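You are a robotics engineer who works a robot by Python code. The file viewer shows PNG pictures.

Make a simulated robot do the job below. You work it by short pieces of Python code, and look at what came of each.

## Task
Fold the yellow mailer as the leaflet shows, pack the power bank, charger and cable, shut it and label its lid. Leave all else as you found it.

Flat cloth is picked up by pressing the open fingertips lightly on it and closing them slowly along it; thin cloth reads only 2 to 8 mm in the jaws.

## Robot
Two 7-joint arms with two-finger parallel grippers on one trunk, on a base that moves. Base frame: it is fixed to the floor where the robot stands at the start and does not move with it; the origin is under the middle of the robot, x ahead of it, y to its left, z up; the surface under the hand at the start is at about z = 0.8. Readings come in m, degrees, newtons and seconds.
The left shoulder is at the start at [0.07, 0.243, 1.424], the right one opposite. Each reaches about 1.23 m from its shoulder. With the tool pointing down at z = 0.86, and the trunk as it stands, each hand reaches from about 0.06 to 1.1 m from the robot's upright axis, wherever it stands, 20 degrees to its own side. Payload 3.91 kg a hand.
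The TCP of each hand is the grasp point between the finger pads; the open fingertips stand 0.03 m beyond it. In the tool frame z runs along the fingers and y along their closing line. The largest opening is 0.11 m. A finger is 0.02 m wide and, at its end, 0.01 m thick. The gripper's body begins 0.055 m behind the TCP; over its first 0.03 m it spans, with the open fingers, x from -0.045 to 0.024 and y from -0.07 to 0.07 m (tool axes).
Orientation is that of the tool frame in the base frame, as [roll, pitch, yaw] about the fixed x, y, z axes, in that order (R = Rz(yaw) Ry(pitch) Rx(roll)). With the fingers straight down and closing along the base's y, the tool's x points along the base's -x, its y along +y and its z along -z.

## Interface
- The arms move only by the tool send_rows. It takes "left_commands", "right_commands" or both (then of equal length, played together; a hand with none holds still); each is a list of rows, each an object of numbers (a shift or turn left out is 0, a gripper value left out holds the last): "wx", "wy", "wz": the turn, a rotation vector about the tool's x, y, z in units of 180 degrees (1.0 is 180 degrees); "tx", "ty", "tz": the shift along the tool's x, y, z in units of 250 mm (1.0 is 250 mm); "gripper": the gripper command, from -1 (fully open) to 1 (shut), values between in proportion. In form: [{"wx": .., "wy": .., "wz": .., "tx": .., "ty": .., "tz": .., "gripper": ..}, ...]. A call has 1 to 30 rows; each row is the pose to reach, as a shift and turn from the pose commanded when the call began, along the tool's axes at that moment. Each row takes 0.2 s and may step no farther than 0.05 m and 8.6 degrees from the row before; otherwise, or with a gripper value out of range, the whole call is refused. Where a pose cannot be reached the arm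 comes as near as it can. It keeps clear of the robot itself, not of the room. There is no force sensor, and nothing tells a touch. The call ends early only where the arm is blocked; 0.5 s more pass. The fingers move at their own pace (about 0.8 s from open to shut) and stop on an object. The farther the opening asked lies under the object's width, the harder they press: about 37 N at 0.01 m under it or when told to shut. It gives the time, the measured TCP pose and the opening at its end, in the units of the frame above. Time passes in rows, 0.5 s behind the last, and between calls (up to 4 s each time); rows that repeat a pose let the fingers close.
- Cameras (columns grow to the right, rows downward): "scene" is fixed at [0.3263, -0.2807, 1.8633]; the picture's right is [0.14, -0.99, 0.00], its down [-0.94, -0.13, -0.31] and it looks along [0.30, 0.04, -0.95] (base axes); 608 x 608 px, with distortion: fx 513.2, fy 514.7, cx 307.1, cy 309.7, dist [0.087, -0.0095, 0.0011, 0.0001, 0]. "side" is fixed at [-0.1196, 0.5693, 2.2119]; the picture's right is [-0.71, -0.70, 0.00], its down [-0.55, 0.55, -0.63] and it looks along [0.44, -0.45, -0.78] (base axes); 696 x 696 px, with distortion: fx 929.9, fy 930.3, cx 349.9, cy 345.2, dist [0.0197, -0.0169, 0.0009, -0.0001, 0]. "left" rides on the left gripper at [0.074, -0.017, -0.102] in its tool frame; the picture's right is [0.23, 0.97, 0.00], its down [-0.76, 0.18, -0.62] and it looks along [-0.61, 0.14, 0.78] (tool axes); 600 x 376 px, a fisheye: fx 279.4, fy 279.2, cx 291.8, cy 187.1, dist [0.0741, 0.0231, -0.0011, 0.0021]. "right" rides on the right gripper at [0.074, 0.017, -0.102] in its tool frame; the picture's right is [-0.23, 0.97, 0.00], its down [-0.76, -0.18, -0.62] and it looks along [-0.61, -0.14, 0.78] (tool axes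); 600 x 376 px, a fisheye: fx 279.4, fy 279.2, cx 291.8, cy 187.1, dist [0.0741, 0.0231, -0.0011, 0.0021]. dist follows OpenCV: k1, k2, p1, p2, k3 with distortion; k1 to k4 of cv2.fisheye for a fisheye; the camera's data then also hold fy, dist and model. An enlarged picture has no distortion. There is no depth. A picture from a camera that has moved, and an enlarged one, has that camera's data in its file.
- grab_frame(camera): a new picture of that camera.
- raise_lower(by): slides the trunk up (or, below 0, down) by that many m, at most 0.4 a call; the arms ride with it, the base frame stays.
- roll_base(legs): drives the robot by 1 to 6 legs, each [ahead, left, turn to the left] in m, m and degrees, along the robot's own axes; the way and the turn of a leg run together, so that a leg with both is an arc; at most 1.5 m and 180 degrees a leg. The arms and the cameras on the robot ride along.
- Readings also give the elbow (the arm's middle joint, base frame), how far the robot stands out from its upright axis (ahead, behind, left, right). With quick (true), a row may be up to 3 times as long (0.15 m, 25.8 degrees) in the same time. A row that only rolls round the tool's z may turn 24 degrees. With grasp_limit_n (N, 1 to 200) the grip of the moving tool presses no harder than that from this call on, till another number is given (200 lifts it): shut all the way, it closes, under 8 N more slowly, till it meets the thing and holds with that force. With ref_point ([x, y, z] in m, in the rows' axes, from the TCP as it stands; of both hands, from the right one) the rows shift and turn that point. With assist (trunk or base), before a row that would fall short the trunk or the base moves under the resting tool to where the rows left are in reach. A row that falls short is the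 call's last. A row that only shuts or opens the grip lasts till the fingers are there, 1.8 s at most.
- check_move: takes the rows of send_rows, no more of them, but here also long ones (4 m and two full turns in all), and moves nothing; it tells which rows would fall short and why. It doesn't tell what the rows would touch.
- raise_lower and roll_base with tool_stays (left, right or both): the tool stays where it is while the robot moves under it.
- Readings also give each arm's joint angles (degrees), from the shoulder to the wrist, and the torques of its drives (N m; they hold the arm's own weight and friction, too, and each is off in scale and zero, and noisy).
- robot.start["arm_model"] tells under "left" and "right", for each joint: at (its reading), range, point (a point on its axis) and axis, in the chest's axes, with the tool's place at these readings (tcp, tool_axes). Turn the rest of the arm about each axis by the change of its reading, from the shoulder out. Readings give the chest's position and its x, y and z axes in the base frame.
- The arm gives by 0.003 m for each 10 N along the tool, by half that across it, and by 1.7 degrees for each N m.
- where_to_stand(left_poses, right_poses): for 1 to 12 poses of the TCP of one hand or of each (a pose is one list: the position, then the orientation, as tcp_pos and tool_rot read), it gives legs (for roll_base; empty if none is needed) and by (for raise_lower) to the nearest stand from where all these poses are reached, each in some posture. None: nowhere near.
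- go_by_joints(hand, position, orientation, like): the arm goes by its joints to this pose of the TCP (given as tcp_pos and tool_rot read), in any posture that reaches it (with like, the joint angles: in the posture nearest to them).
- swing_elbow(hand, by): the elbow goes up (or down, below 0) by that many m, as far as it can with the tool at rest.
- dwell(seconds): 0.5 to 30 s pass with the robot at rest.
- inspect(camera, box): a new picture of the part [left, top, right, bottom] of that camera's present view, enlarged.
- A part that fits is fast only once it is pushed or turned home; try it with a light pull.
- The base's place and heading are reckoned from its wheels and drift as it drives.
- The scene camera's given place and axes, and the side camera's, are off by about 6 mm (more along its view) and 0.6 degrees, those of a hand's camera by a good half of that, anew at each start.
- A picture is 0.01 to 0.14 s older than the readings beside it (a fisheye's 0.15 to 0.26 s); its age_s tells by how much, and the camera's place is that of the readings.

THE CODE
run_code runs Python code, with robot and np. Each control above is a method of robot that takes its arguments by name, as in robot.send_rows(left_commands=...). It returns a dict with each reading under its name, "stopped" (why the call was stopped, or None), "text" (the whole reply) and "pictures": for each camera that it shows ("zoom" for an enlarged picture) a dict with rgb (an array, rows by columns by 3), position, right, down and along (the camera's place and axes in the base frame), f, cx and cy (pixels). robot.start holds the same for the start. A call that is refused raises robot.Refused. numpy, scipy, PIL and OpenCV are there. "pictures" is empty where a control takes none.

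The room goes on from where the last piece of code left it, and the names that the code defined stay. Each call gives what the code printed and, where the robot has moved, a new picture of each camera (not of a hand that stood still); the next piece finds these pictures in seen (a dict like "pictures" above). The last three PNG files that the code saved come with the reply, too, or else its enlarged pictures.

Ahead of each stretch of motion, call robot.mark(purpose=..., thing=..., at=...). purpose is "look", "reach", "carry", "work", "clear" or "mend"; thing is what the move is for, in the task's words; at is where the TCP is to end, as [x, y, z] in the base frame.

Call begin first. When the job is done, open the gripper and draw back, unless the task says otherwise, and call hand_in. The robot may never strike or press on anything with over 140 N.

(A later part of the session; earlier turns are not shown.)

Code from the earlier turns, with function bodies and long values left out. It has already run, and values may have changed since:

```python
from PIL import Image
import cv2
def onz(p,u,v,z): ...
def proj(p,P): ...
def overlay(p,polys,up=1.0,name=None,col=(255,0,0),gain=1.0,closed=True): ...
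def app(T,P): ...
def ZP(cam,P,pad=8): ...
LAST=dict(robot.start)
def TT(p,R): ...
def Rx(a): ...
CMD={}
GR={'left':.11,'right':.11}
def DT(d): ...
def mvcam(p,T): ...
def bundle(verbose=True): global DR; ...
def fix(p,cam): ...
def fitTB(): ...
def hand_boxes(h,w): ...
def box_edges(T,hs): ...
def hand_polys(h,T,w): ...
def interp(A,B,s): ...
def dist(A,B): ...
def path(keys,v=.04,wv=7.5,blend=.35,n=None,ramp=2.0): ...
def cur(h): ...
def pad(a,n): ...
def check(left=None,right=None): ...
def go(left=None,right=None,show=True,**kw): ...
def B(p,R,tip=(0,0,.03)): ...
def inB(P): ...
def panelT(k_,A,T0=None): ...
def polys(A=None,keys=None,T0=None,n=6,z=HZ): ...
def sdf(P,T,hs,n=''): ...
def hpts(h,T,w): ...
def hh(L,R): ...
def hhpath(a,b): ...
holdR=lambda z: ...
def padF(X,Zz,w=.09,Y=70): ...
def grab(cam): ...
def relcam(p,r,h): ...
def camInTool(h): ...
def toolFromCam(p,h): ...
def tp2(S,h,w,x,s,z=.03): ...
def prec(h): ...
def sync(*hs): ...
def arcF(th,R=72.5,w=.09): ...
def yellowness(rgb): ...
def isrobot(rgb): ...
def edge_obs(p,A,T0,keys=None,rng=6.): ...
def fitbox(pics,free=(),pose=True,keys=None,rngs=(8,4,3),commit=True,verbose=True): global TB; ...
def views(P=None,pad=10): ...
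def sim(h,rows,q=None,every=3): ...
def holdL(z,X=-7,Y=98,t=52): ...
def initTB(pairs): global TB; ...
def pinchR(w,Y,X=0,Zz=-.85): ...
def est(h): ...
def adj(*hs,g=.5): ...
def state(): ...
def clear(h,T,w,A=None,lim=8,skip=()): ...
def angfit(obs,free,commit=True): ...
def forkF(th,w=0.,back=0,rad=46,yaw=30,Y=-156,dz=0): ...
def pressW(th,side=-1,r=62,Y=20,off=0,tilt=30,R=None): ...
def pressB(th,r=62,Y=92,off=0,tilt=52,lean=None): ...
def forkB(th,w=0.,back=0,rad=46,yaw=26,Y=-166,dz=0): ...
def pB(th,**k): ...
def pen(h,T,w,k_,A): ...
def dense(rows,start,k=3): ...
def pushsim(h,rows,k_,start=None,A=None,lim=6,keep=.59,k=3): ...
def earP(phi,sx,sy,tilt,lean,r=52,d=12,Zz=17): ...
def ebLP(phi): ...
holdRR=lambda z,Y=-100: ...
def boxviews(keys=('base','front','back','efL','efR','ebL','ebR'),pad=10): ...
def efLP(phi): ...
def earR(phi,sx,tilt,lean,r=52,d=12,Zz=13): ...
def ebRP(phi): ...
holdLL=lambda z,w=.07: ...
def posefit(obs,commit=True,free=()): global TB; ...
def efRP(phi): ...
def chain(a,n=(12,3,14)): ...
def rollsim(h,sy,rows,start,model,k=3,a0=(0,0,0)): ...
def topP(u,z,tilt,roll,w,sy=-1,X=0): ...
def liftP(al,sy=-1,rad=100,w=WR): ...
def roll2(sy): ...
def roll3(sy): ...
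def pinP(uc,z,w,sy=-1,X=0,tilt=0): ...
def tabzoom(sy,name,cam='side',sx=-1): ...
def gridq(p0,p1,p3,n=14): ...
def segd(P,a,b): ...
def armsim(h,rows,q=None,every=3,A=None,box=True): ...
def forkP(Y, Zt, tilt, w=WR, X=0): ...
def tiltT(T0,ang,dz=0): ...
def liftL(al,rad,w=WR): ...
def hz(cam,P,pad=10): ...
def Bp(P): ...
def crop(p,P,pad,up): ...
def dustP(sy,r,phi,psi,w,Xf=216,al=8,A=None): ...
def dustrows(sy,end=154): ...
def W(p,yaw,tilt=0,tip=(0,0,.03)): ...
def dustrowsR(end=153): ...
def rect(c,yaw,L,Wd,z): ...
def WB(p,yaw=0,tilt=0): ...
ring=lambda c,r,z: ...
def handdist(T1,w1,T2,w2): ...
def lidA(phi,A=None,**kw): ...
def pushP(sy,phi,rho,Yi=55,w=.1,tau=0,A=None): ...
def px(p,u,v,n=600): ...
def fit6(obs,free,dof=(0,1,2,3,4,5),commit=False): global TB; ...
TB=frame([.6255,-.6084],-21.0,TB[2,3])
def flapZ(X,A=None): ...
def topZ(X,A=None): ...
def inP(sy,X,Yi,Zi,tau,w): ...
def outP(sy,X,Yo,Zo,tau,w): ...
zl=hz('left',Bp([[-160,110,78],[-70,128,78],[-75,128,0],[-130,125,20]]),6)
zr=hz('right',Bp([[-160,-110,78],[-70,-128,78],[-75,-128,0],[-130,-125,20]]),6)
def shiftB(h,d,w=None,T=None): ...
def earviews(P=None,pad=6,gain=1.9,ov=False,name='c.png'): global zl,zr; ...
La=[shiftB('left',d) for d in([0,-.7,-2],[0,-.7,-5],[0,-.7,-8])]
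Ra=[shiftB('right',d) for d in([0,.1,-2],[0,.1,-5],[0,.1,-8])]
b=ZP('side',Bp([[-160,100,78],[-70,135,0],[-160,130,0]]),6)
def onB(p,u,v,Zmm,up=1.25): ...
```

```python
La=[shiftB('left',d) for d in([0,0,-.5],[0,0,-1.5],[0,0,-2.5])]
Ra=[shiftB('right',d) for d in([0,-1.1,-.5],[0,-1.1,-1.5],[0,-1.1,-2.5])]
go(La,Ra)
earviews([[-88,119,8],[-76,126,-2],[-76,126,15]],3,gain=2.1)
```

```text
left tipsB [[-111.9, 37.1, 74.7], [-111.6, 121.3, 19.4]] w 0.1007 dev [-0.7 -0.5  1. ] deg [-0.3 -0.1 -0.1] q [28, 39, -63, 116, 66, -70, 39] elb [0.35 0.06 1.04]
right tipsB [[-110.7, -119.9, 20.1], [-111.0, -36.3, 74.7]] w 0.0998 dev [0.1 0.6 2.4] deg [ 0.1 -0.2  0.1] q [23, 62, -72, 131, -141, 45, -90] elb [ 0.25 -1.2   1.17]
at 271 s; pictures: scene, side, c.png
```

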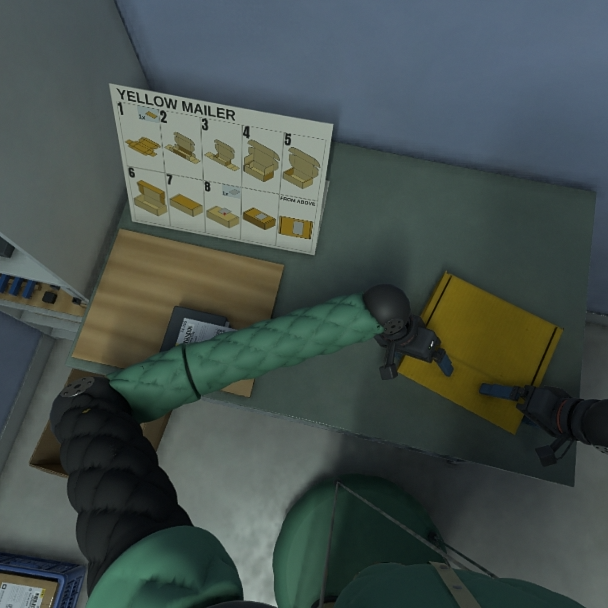

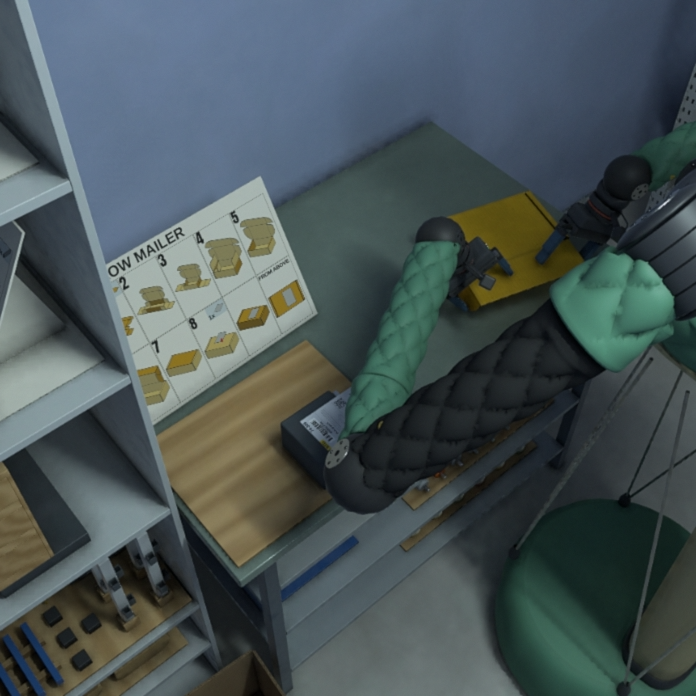

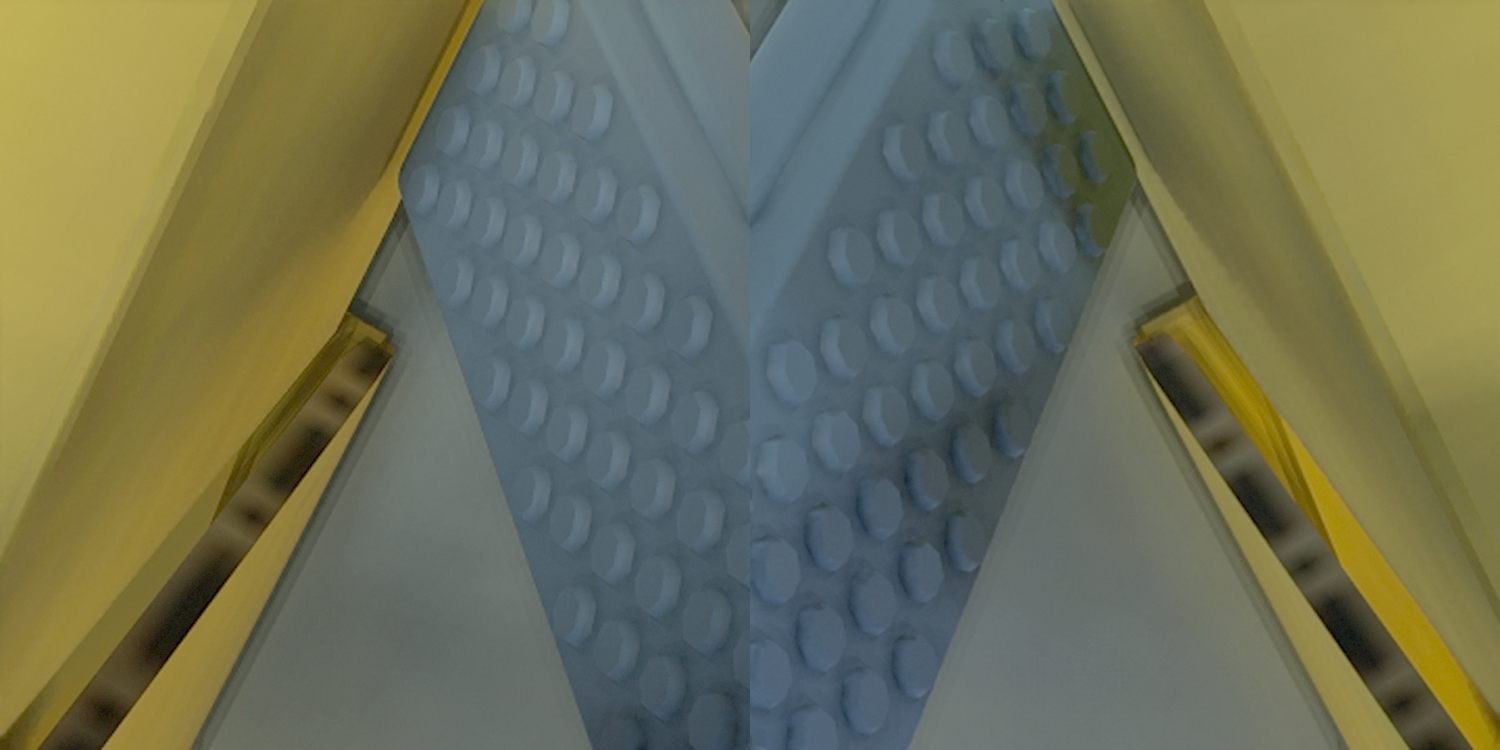

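```python
for nme,p,tip,ci,co in(('L',zl,(336,335),(362,338),(393,353)),('R',zr,(462,325),(418,331),(387,347))):
    print(nme,'cam',np.round(inB(np.array(p['position'])),1),'tip',np.round(onB(p,*tip,6.2),1),'wall in',np.round(onB(p,*ci,-1.25),1),'out',np.round(onB(p,*co,-1.25),1))
ims=[]
for p,c in((zl,(345,335)),(zr,(440,325))):
    u,v=int(c[0]/1.25),int(c[1]/1.25); im=p['rgb'][v-90:v+90,u-90:u+90].astype(float); lo,hi=np.percentile(im,1),np.percentile(im,99.5)
    ims.append(cv2.resize(np.clip((im-lo)/(hi-lo),0,1)**.7*255,(720,720),interpolation=cv2.INTER_CUBIC).clip(0,255).astype(np.uint8))
Image.fromarray(np.hstack(ims)).save('a.png')
```

```text
L cam [-186.7  138.5  163. ] tip [-81.1 120.5   6.2] wall in [-76.9 121.3  -1.2] out [-77.1 123.6  -1.2]
R cam [-183.6 -132.9  167.1] tip [ -80.5 -118.1    6.2] wall in [ -77.  -120.2   -1.2] out [ -77.1 -122.5   -1.2]
at 271 s; pictures: a.png
```

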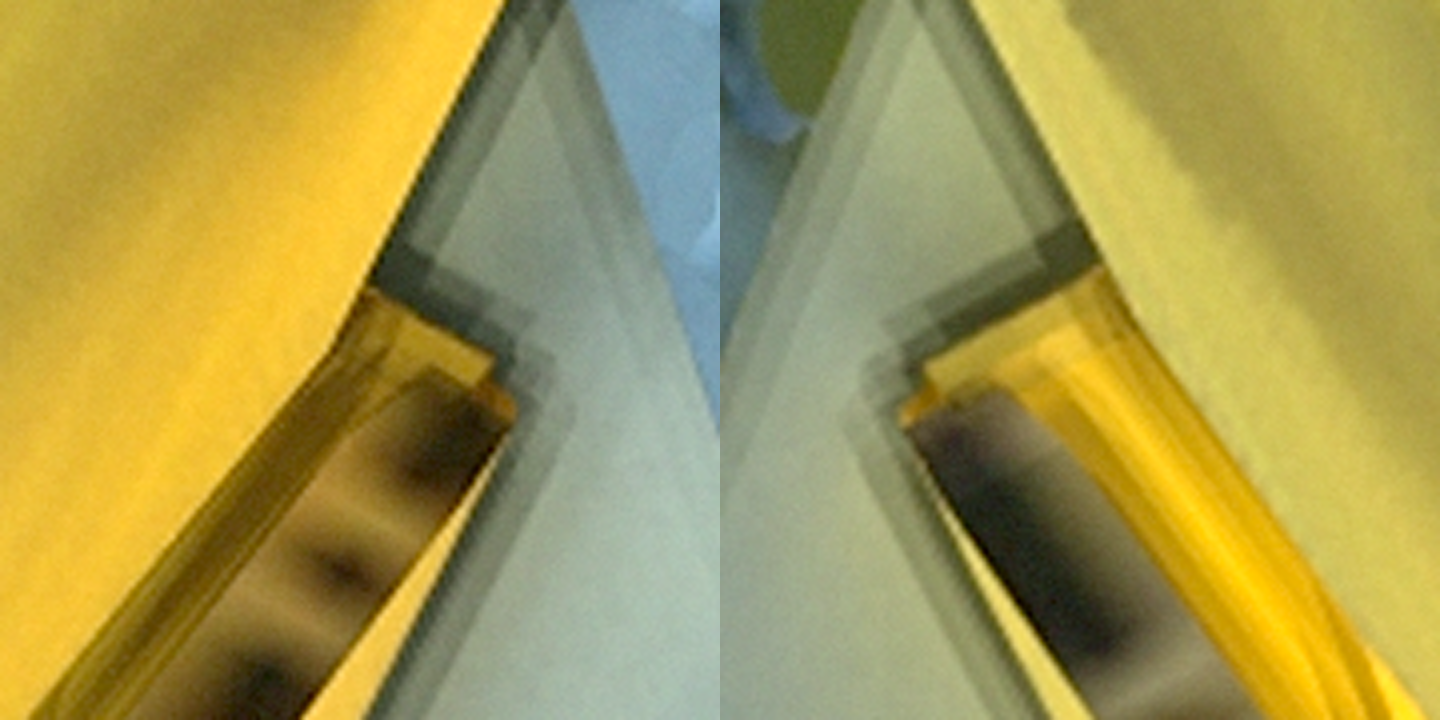

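```python
def rollB(h,ang,T=None):
    "turn about the inner fingertip edge, + = more outward lean"
    sy=1 if h=='left' else -1; T=(CMD[h] if T is None else T); c=np.ravel(app(T,[0,-sy*GR[h]/2,.03])); R=TB[:3,:3]@Rx(-sy*ang)@TB[:3,:3].T
    return TT(c-R@c,R)@T
Tr=rollB('right',-.8)
La=[shiftB('left',[0,0,z]) for z in(0,0,-1.5,-3,-4.5)]
Ra=[shiftB('right',[0,-.2,z],T=Tr) for z in(0,0,-1.5,-3,-4.5)]
go(La,Ra)
earviews([[-88,119,8],[-76,126,-2],[-76,126,30]],4,gain=2.1)
b=ZP('side',Bp([[-160,100,78],[-70,135,0],[-160,130,0]]),6); overlay(b,[],1.3,'a.png',gain=1.6)
```

```text
left tipsB [[-112.3, 37.0, 74.0], [-111.7, 120.7, 17.7]] w 0.1009 dev [-1.  -0.7  4.2] deg [-0.9 -0.2 -0.3] q [28, 39, -63, 116, 67, -69, 39] elb [0.35 0.06 1.04]
right tipsB [[-112.2, -121.2, 19.0], [-113.0, -36.7, 74.1]] w 0.1009 dev [-1.7 -0.   5.3] deg [ 0.9 -0.4  0.3] q [23, 62, -72, 131, -141, 45, -90] elb [ 0.25 -1.2   1.17]
at 272 s; pictures: scene, side, c.png, a.png
```

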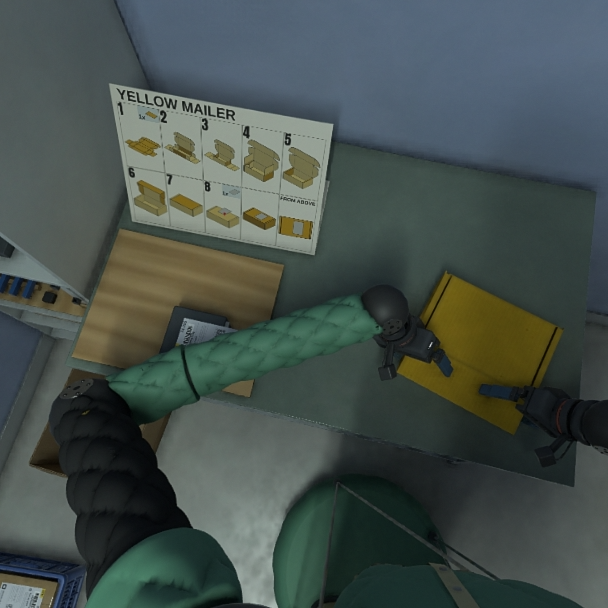

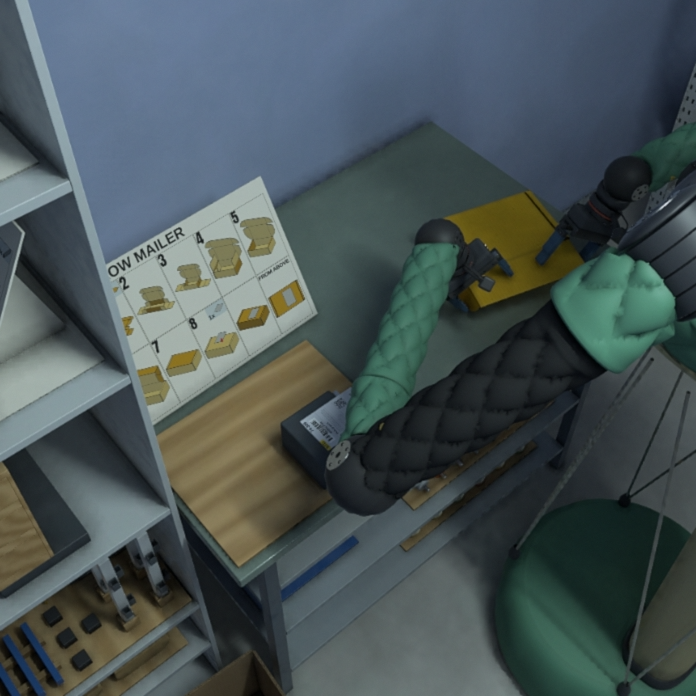

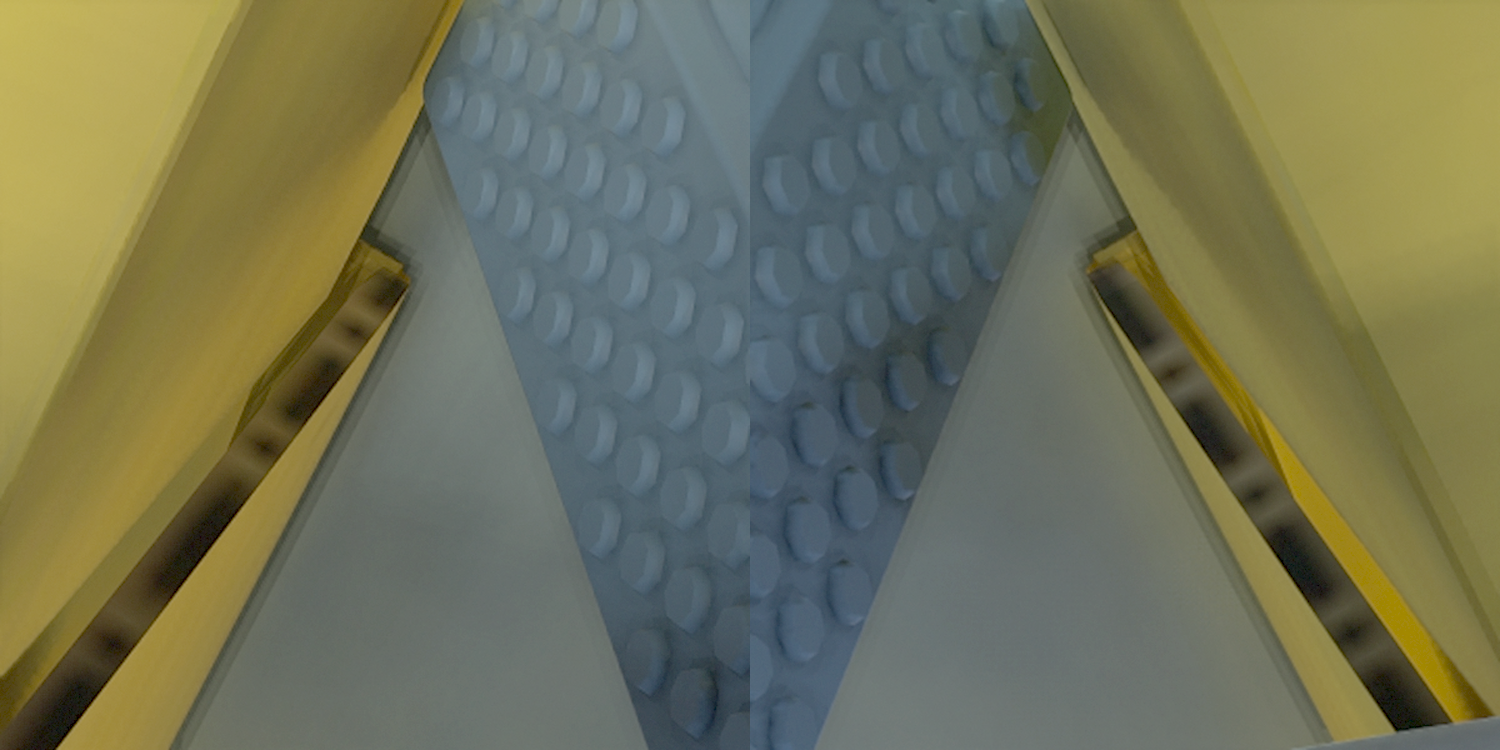

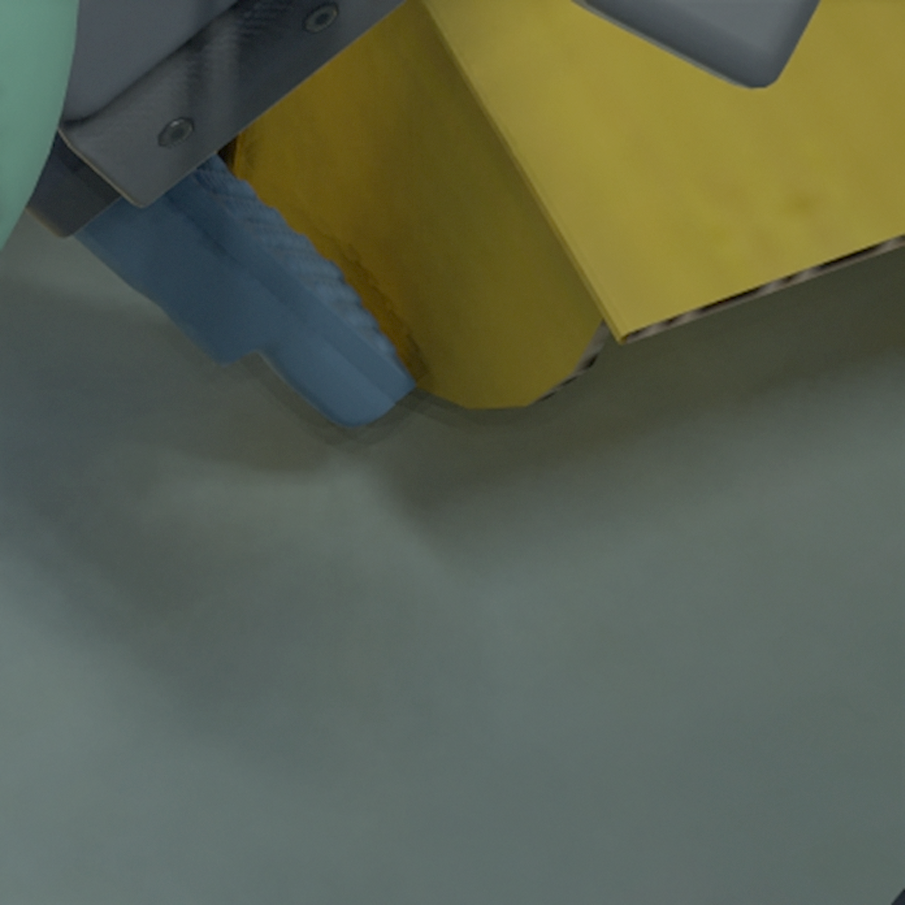

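```python
for nme,p,tip,ci,co in(('L',zl,(331,293),(384,268),(409,282)),('R',zr,(412,286),(366,262),(339,274))):
    print(nme,'tip',np.round(onB(p,*tip,6.2),1),'wall in',np.round(onB(p,*ci,-1.25),1),'out',np.round(onB(p,*co,-1.25),1))
def boost(p,c,r=110,size=720,g=.7):
    u,v=int(c[0]/1.25),int(c[1]/1.25); im=p['rgb'][max(v-r,0):v+r,max(u-r,0):u+r].astype(float); lo,hi=np.percentile(im,1),np.percentile(im,99.5)
    return cv2.resize(np.clip((im-lo)/(hi-lo),0,1)**g*255,(size,size),interpolation=cv2.INTER_CUBIC).clip(0,255).astype(np.uint8)
Image.fromarray(np.hstack([boost(zl,(330,320)),boost(zr,(420,320))])).save('a.png')
a,b=views(pad=12); overlay(b,polys(keys=['lid','flap','topR']),1.5,'b.png',gain=1.5)
pl=grab('left'); pr=grab('right')
Image.fromarray(np.vstack([overlay(pl,polys(keys=['flap']),1.7,gain=1.7),overlay(pr,polys(keys=['flap']),1.7,gain=1.7)])).save('c.png')
print(LAST['left_joint torques'],LAST['right_joint torques'])
```

```text
L tip [-77.8 118.3   6.2] wall in [-76.6 119.8  -1.2] out [-76.6 121.7  -1.2]
R tip [ -79.3 -119.4    6.2] wall in [ -77.9 -120.7   -1.2] out [ -78.1 -122.7   -1.2]
[21.35, 12.58, 11.18, 12.15, -0.83, -0.33, 0.39] [8.5, 17.02, -1.59, 9.03, 0.24, 2.04, 0.26]
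at 272 s; pictures: a.png, b.png, c.png
```

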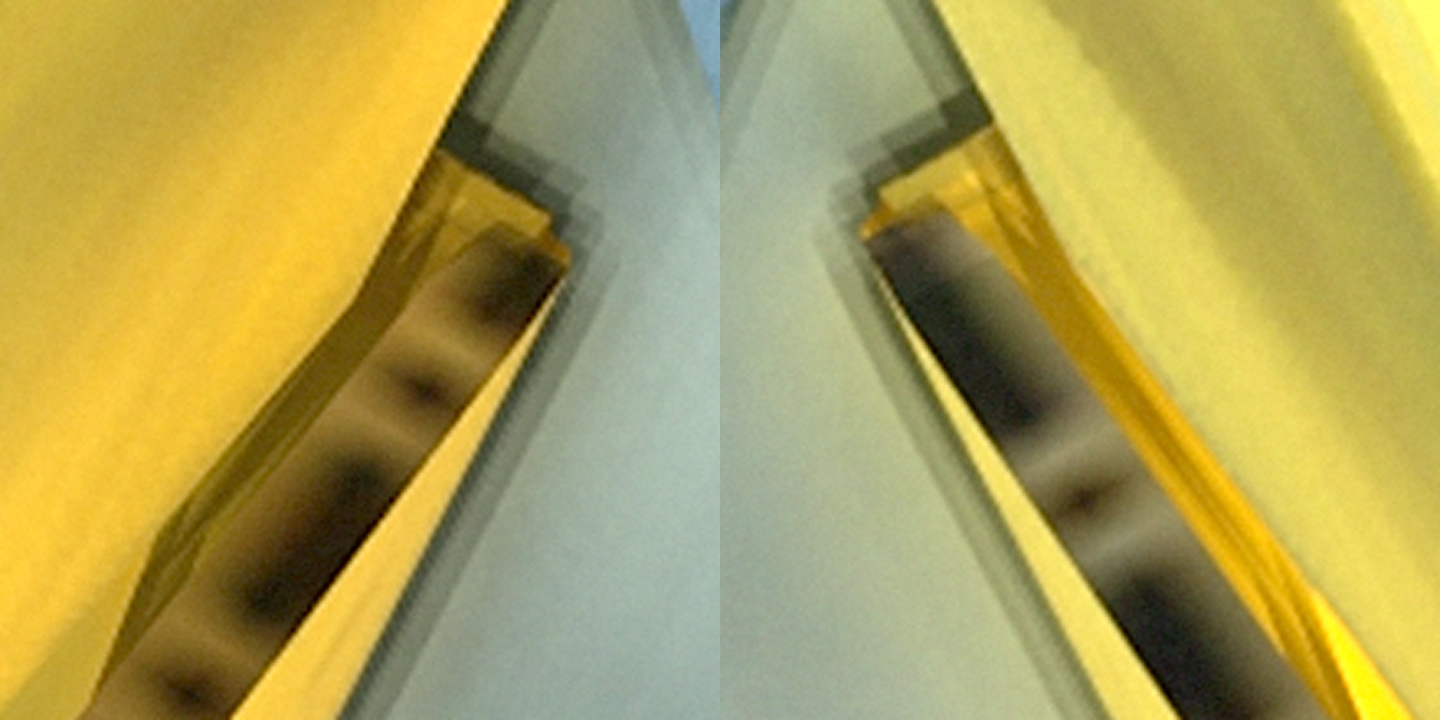

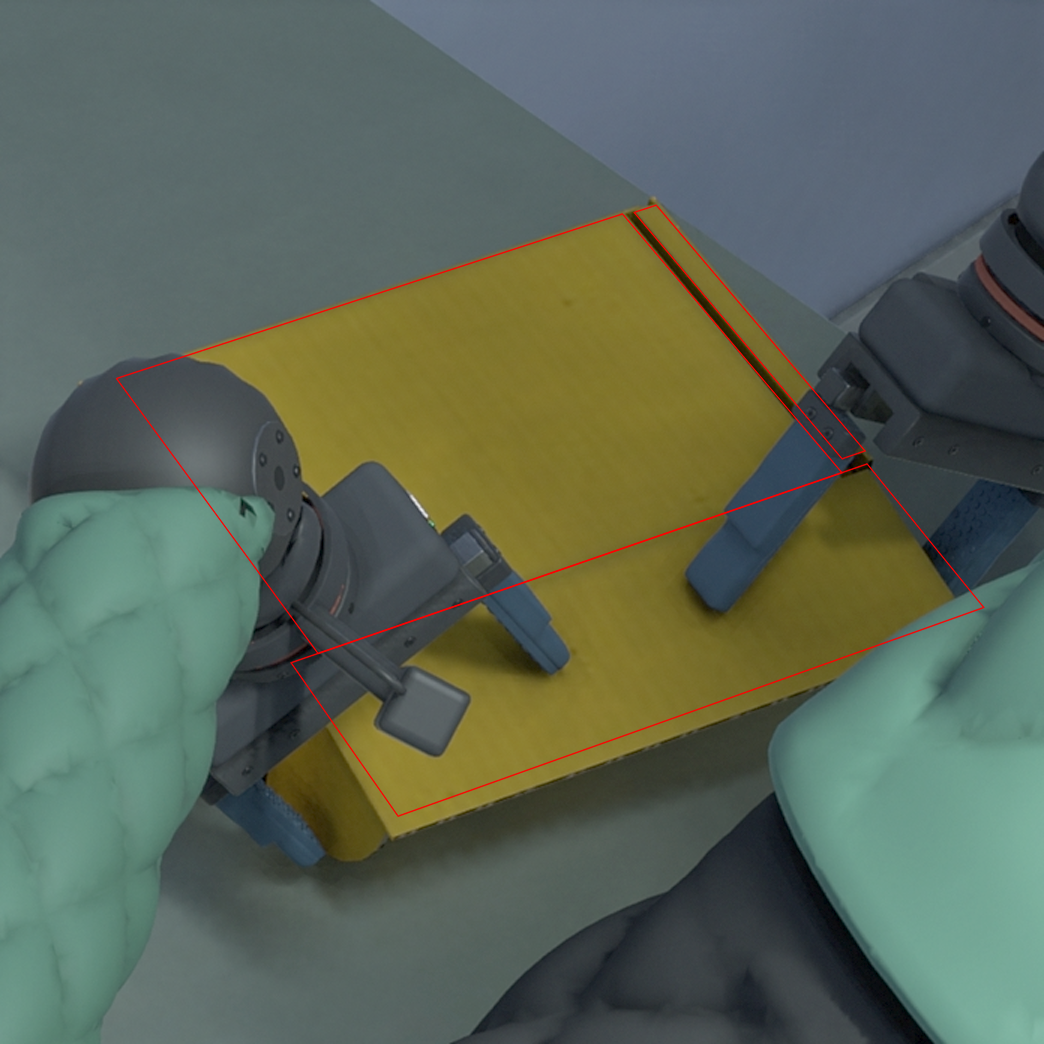

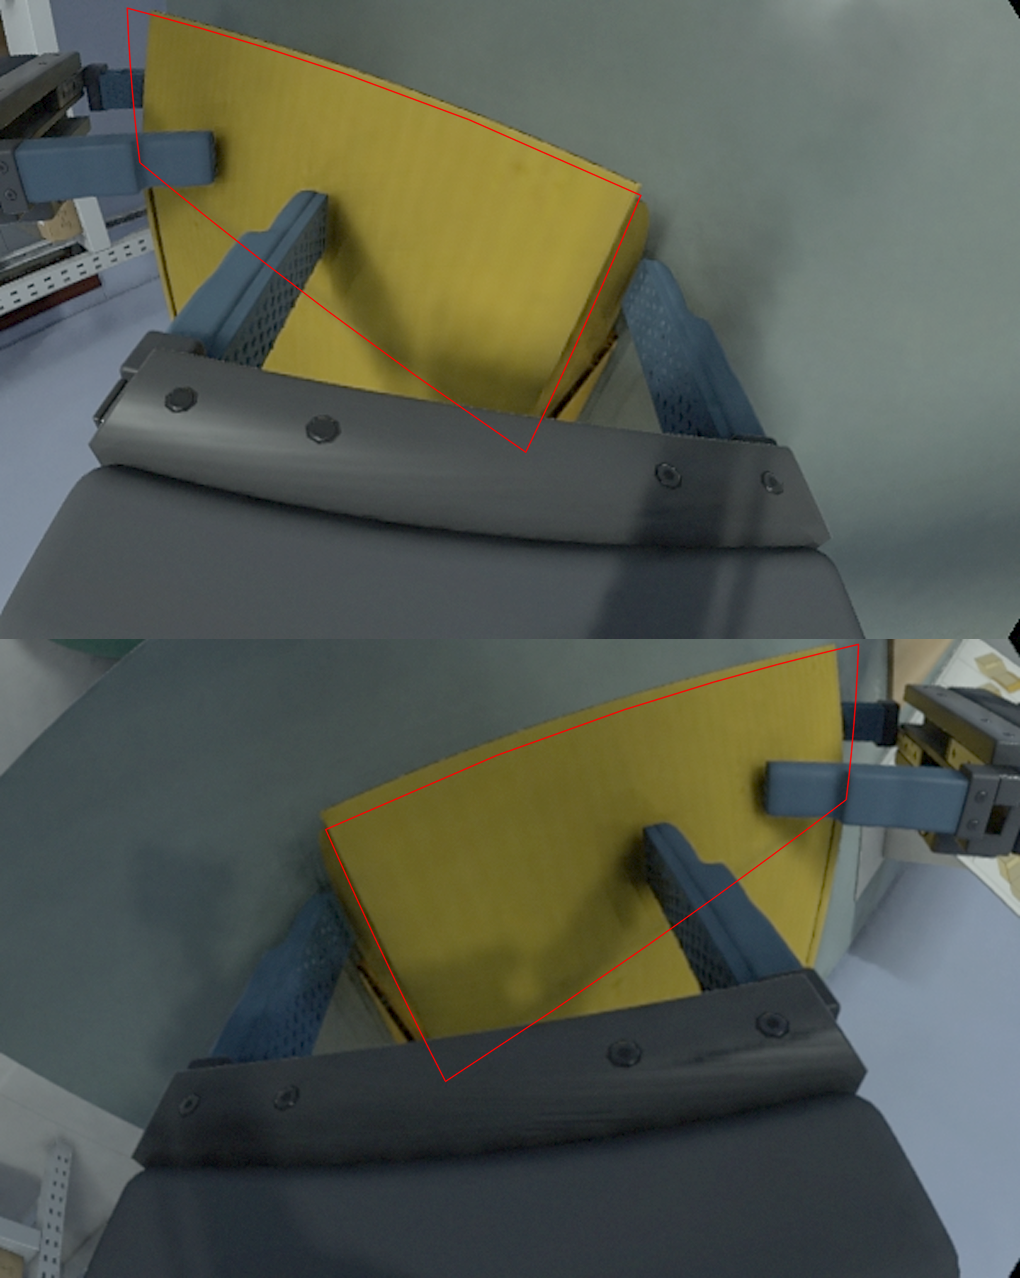

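```python
Tl,Tr=rollB('left',-.85),rollB('right',-.7)
La=[shiftB('left',[0,0,z],T=Tl) for z in(0,0,-1,-2)]
Ra=[shiftB('right',[0,0,z],T=Tr) for z in(0,0,-1,-2)]
go(La,Ra)
earviews([[-88,119,8],[-76,126,-2],[-76,126,30]],4,gain=2.1)
b=ZP('side',Bp([[-160,100,78],[-70,135,0],[-160,130,0]]),6); overlay(b,[],1.3,'a.png',gain=1.6)
print(LAST['left_joint torques'],LAST['right_joint torques'])
```

```text
left tipsB [[-111.4, 37.7, 74.1], [-110.1, 122.1, 18.3]] w 0.1012 dev [0.2 0.2 5.8] deg [-1.4 -0.4 -0.6] q [28, 39, -63, 116, 67, -70, 38] elb [0.35 0.06 1.04]
right tipsB [[-111.9, -121.2, 19.2], [-111.9, -36.5, 73.9]] w 0.1008 dev [-1.1  0.3  6.6] deg [ 1.3 -0.2 -0.2] q [23, 62, -72, 131, -141, 46, -89] elb [ 0.25 -1.2   1.17]
[22.04, 10.02, 9.74, 8.07, -1.53, -0.6, 0.43] [7.13, 17.47, -2.53, 6.54, 0.19, 2.92, 0.18]
at 273 s; pictures: scene, side, c.png, a.png
```

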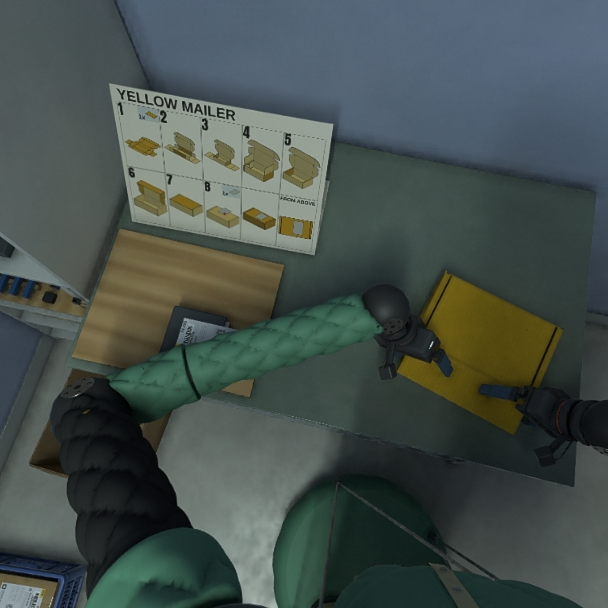

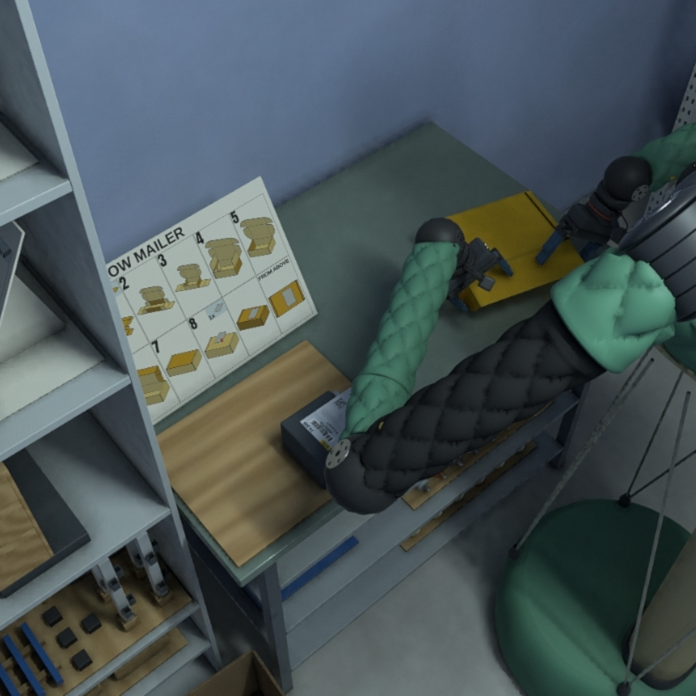

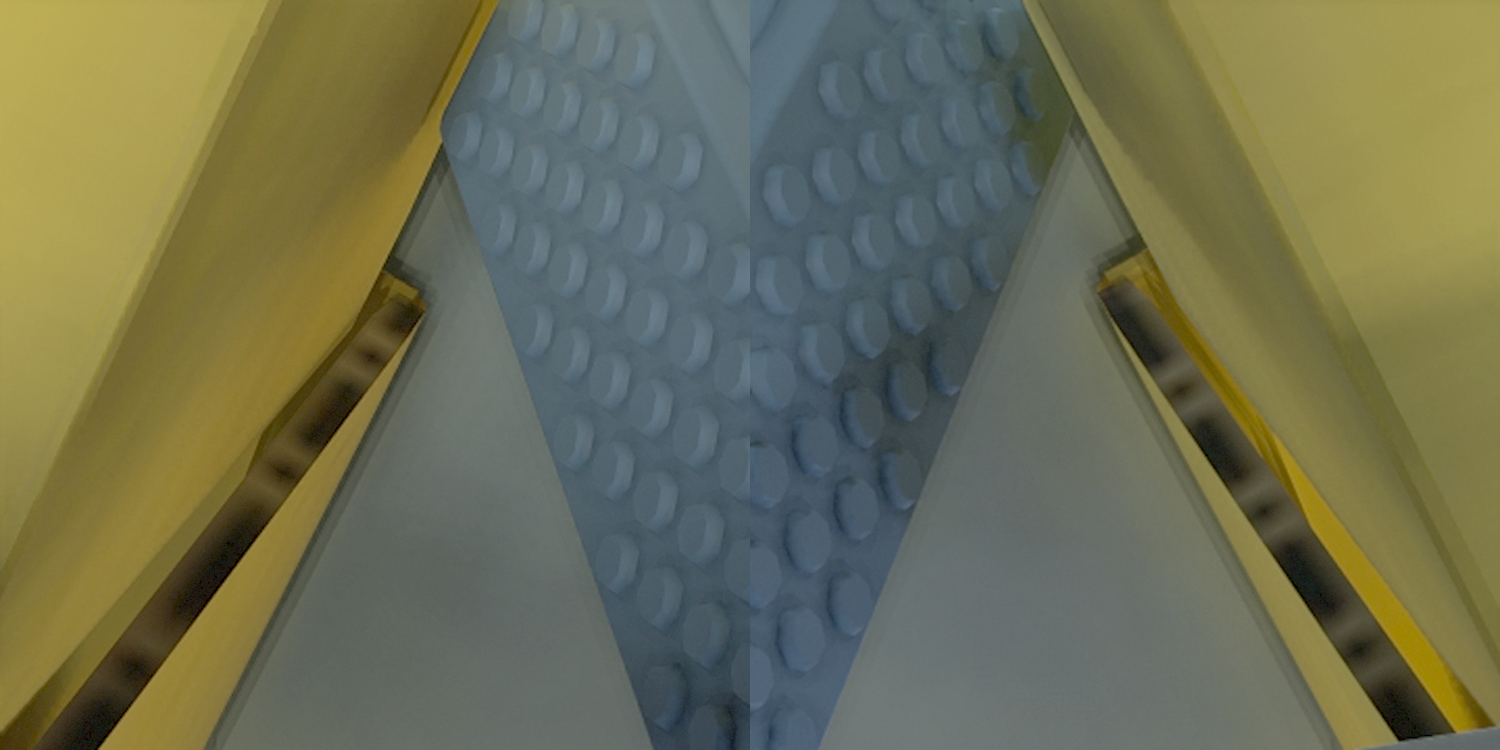

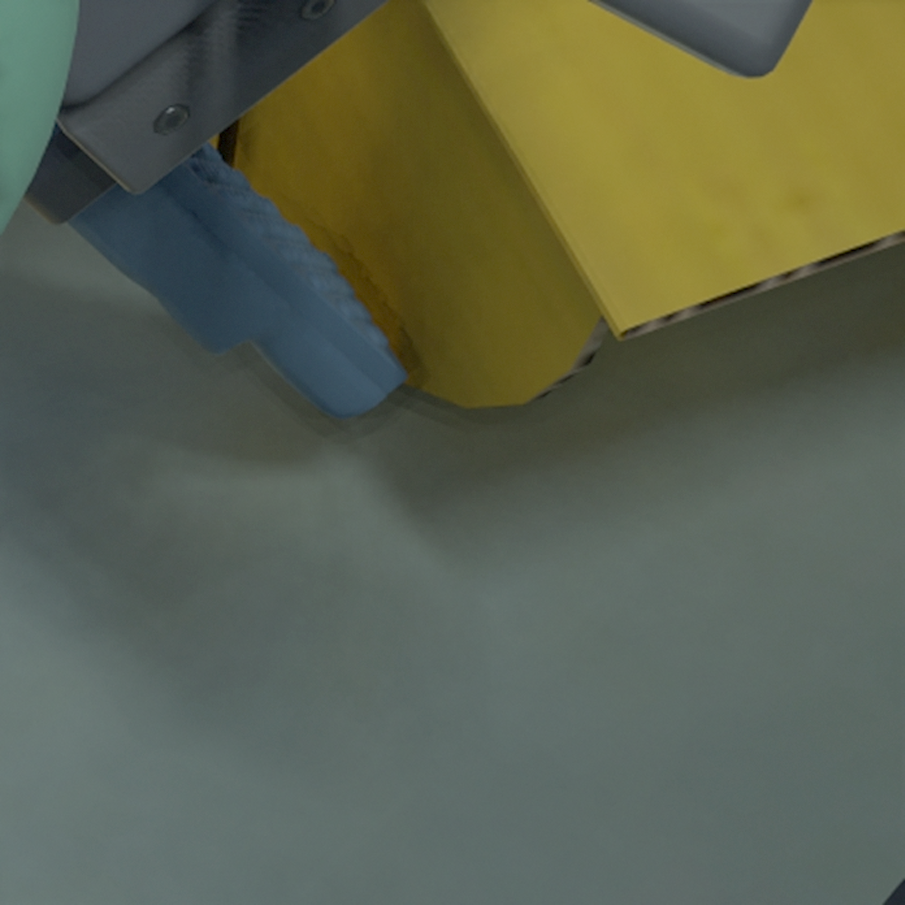

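```python
Tl,Tr=rollB('left',.85),rollB('right',.3)
La=[shiftB('left',[0,0,z],T=interp(CMD['left'],Tl,s)) for z,s in((2,.3),(4.5,.7),(6,1))]
Ra=[shiftB('right',[0,0,z],T=interp(CMD['right'],Tr,s)) for z,s in((2,.3),(4.5,.7),(6,1))]
robot.mark(purpose='mend',thing='lock ears of the mailer lid: free them and line them up again',at=La[-1][0][:3,3].tolist())
go(La,Ra)
earviews([[-88,119,8],[-76,126,-2],[-76,126,30]],4,gain=2.1)
b=ZP('side',Bp([[-160,100,78],[-70,135,0],[-160,130,0]]),6); overlay(b,[],1.3,'a.png',gain=1.6)
print(LAST['left_joint torques'],LAST['right_joint torques'])
```

```text
left tipsB [[-111.8, 37.5, 74.0], [-111.1, 121.4, 18.6]] w 0.1005 dev [-0.5 -0.2  0.8] deg [-0.4 -0.2 -0.3] q [28, 39, -63, 116, 67, -70, 39] elb [0.35 0.06 1.04]
right tipsB [[-111.3, -120.4, 20.1], [-111.3, -35.7, 73.6]] w 0.1002 dev [-0.3  1.3  1.4] deg [ 0.5 -0.  -0. ] q [24, 62, -72, 131, -141, 46, -89] elb [ 0.25 -1.19  1.16]
[24.35, 8.99, 10.81, 16.4, -0.28, -0.25, 0.14] [9.88, 16.84, 0.09, 12.94, 0.13, 1.07, 0.16]
at 274 s; pictures: scene, side, c.png, a.png
```

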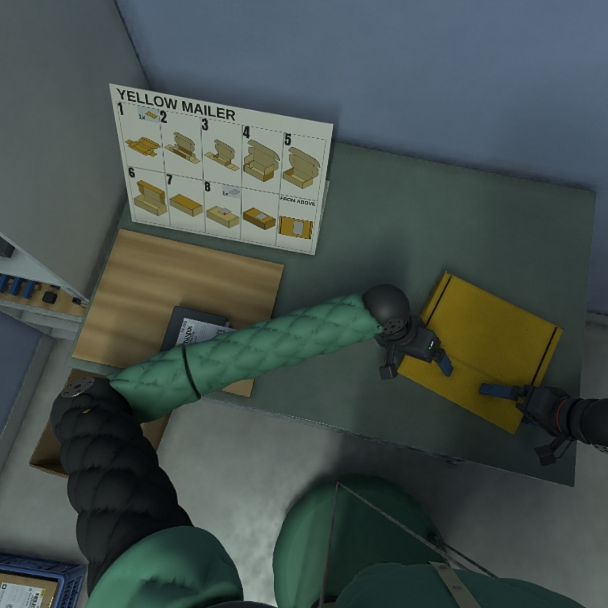

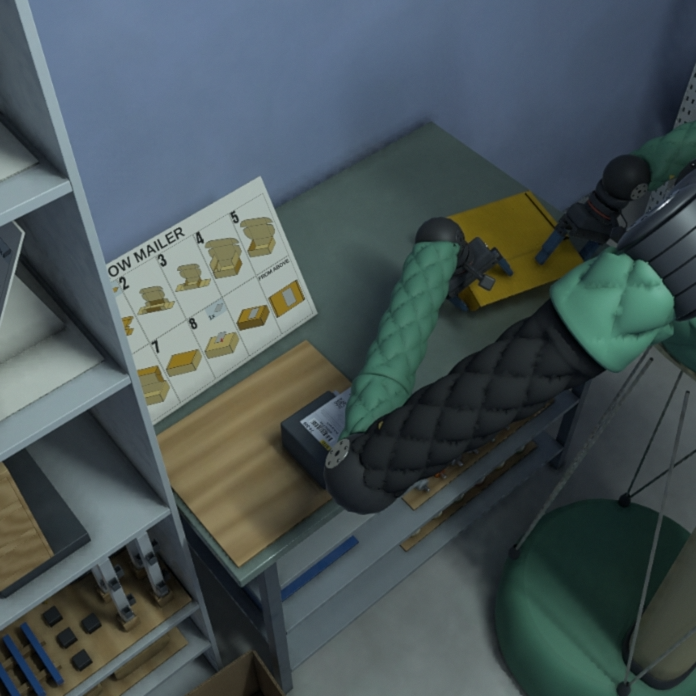

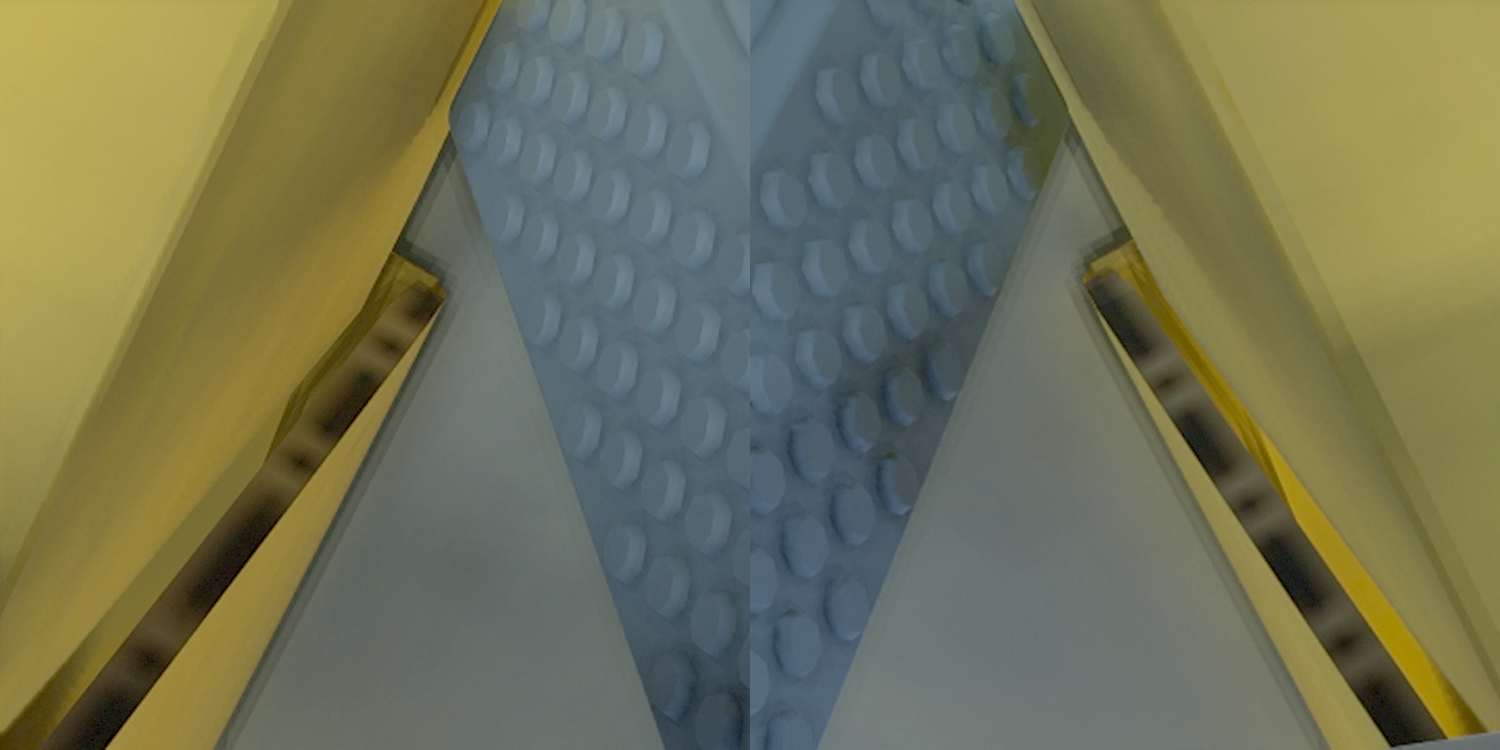

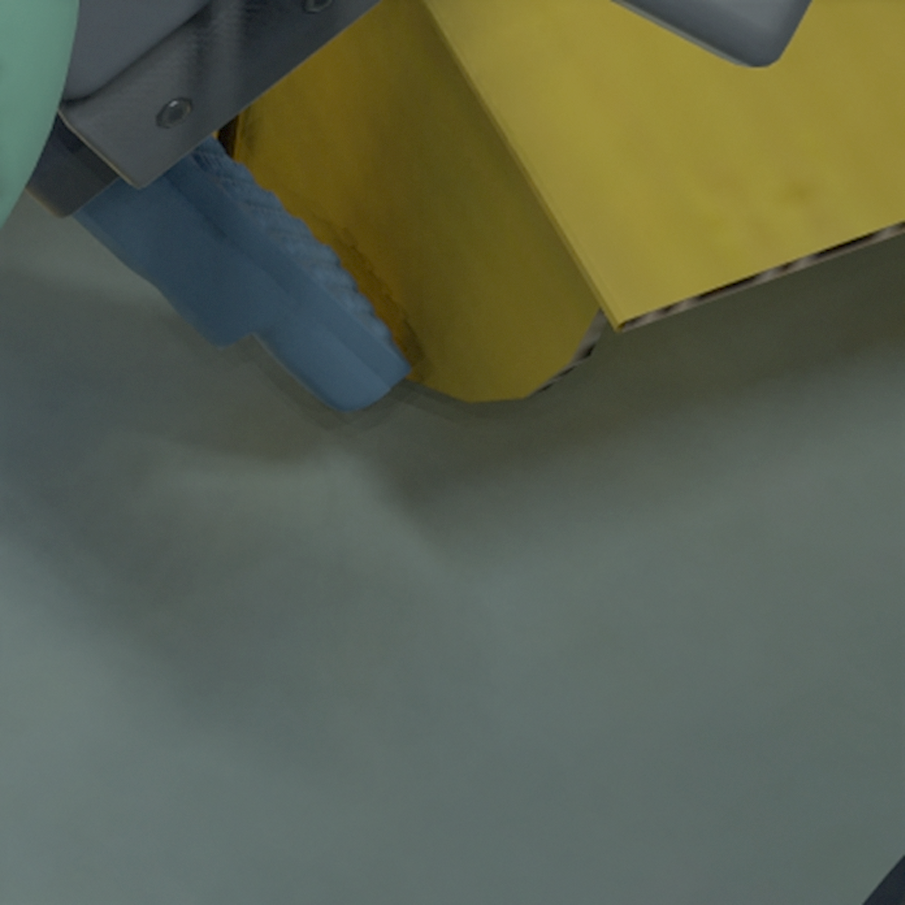

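```python
def mouth(p,sy,X=-77.5,y0=113,y1=129,z0=-5,z1=50,ry=.025,rz=.075):
    Y=np.arange(y0,y1,ry); Zz=np.arange(z1,z0,-rz); YY,ZZ=np.meshgrid(Y,Zz)
    uv=proj(p,Bp(np.c_[np.full(YY.size,X),sy*YY.ravel(),ZZ.ravel()])).astype(np.float32)
    im=cv2.remap(p['rgb'],uv[:,0].reshape(YY.shape),uv[:,1].reshape(YY.shape),cv2.INTER_CUBIC).astype(float)
    hi=np.percentile(im,99.5); im=np.ascontiguousarray((np.clip(im/hi,0,1)**.7*255).astype(np.uint8))
    for y in range(y0,y1):
        c=int((y-y0)/ry); cv2.line(im,(c,0),(c,10),(255,255,255),1); cv2.line(im,(c,im.shape[0]-10),(c,im.shape[0]),(255,255,255),1)
        if y%2==0: cv2.putText(im,str(y),(c-12,24),0,.4,(255,255,255),1)
    for z in range(0,z1,10): r=int((z1-z)/rz); cv2.putText(im,str(z),(2,r+4),0,.4,(255,255,255),1)
    return im
def mouths(name='c.png'):
    global zl,zr
    P=np.array([[-86,117,4],[-76,127,-3],[-76,127,48],[-78,115,48]],float)
    zl=hz('left',Bp(P),4); zr=hz('right',Bp(P*[1,-1,1]),4)
    Image.fromarray(np.hstack([mouth(zl,1),mouth(zr,-1)])).save(name)
mouths()
```

```text
at 274 s; pictures: c.png
```

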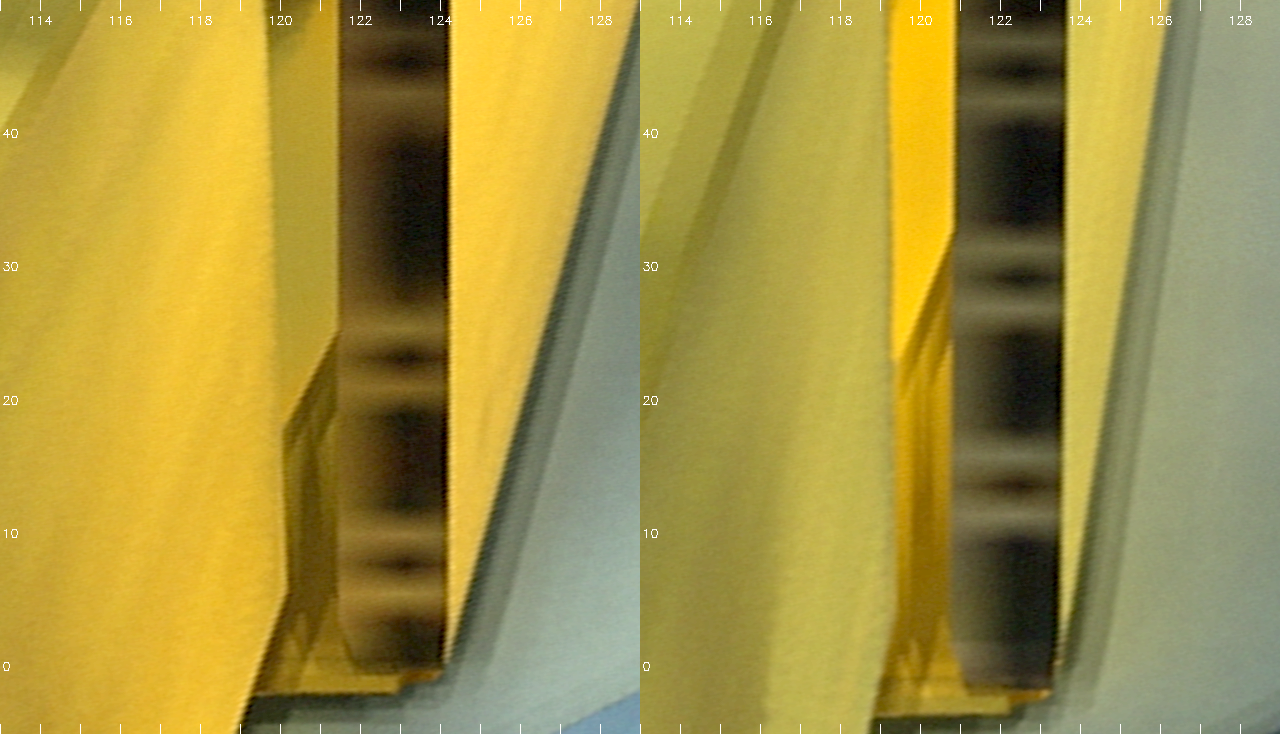

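```python
Tl,Tr=rollB('left',-.45),rollB('right',-.65)
go([shiftB('left',[0,0,.3],T=Tl)],[shiftB('right',[0,-.2,.3],T=Tr)])
mouths()
```

```text
left tipsB [[-111.9, 37.5, 74.0], [-111.2, 121.4, 18.8]] w 0.1005 dev [-0.5 -0.3  0.1] deg [-0.8 -0.2 -0.3] q [28, 39, -63, 116, 66, -70, 39] elb [0.35 0.06 1.04]
right tipsB [[-111.6, -121.5, 21.5], [-111.5, -36.2, 74.0]] w 0.1002 dev [-0.6  0.9  1.5] deg [ 0.5 -0.1 -0.1] q [24, 62, -72, 131, -141, 47, -89] elb [ 0.25 -1.2   1.16]
at 274 s; pictures: scene, side, c.png
```

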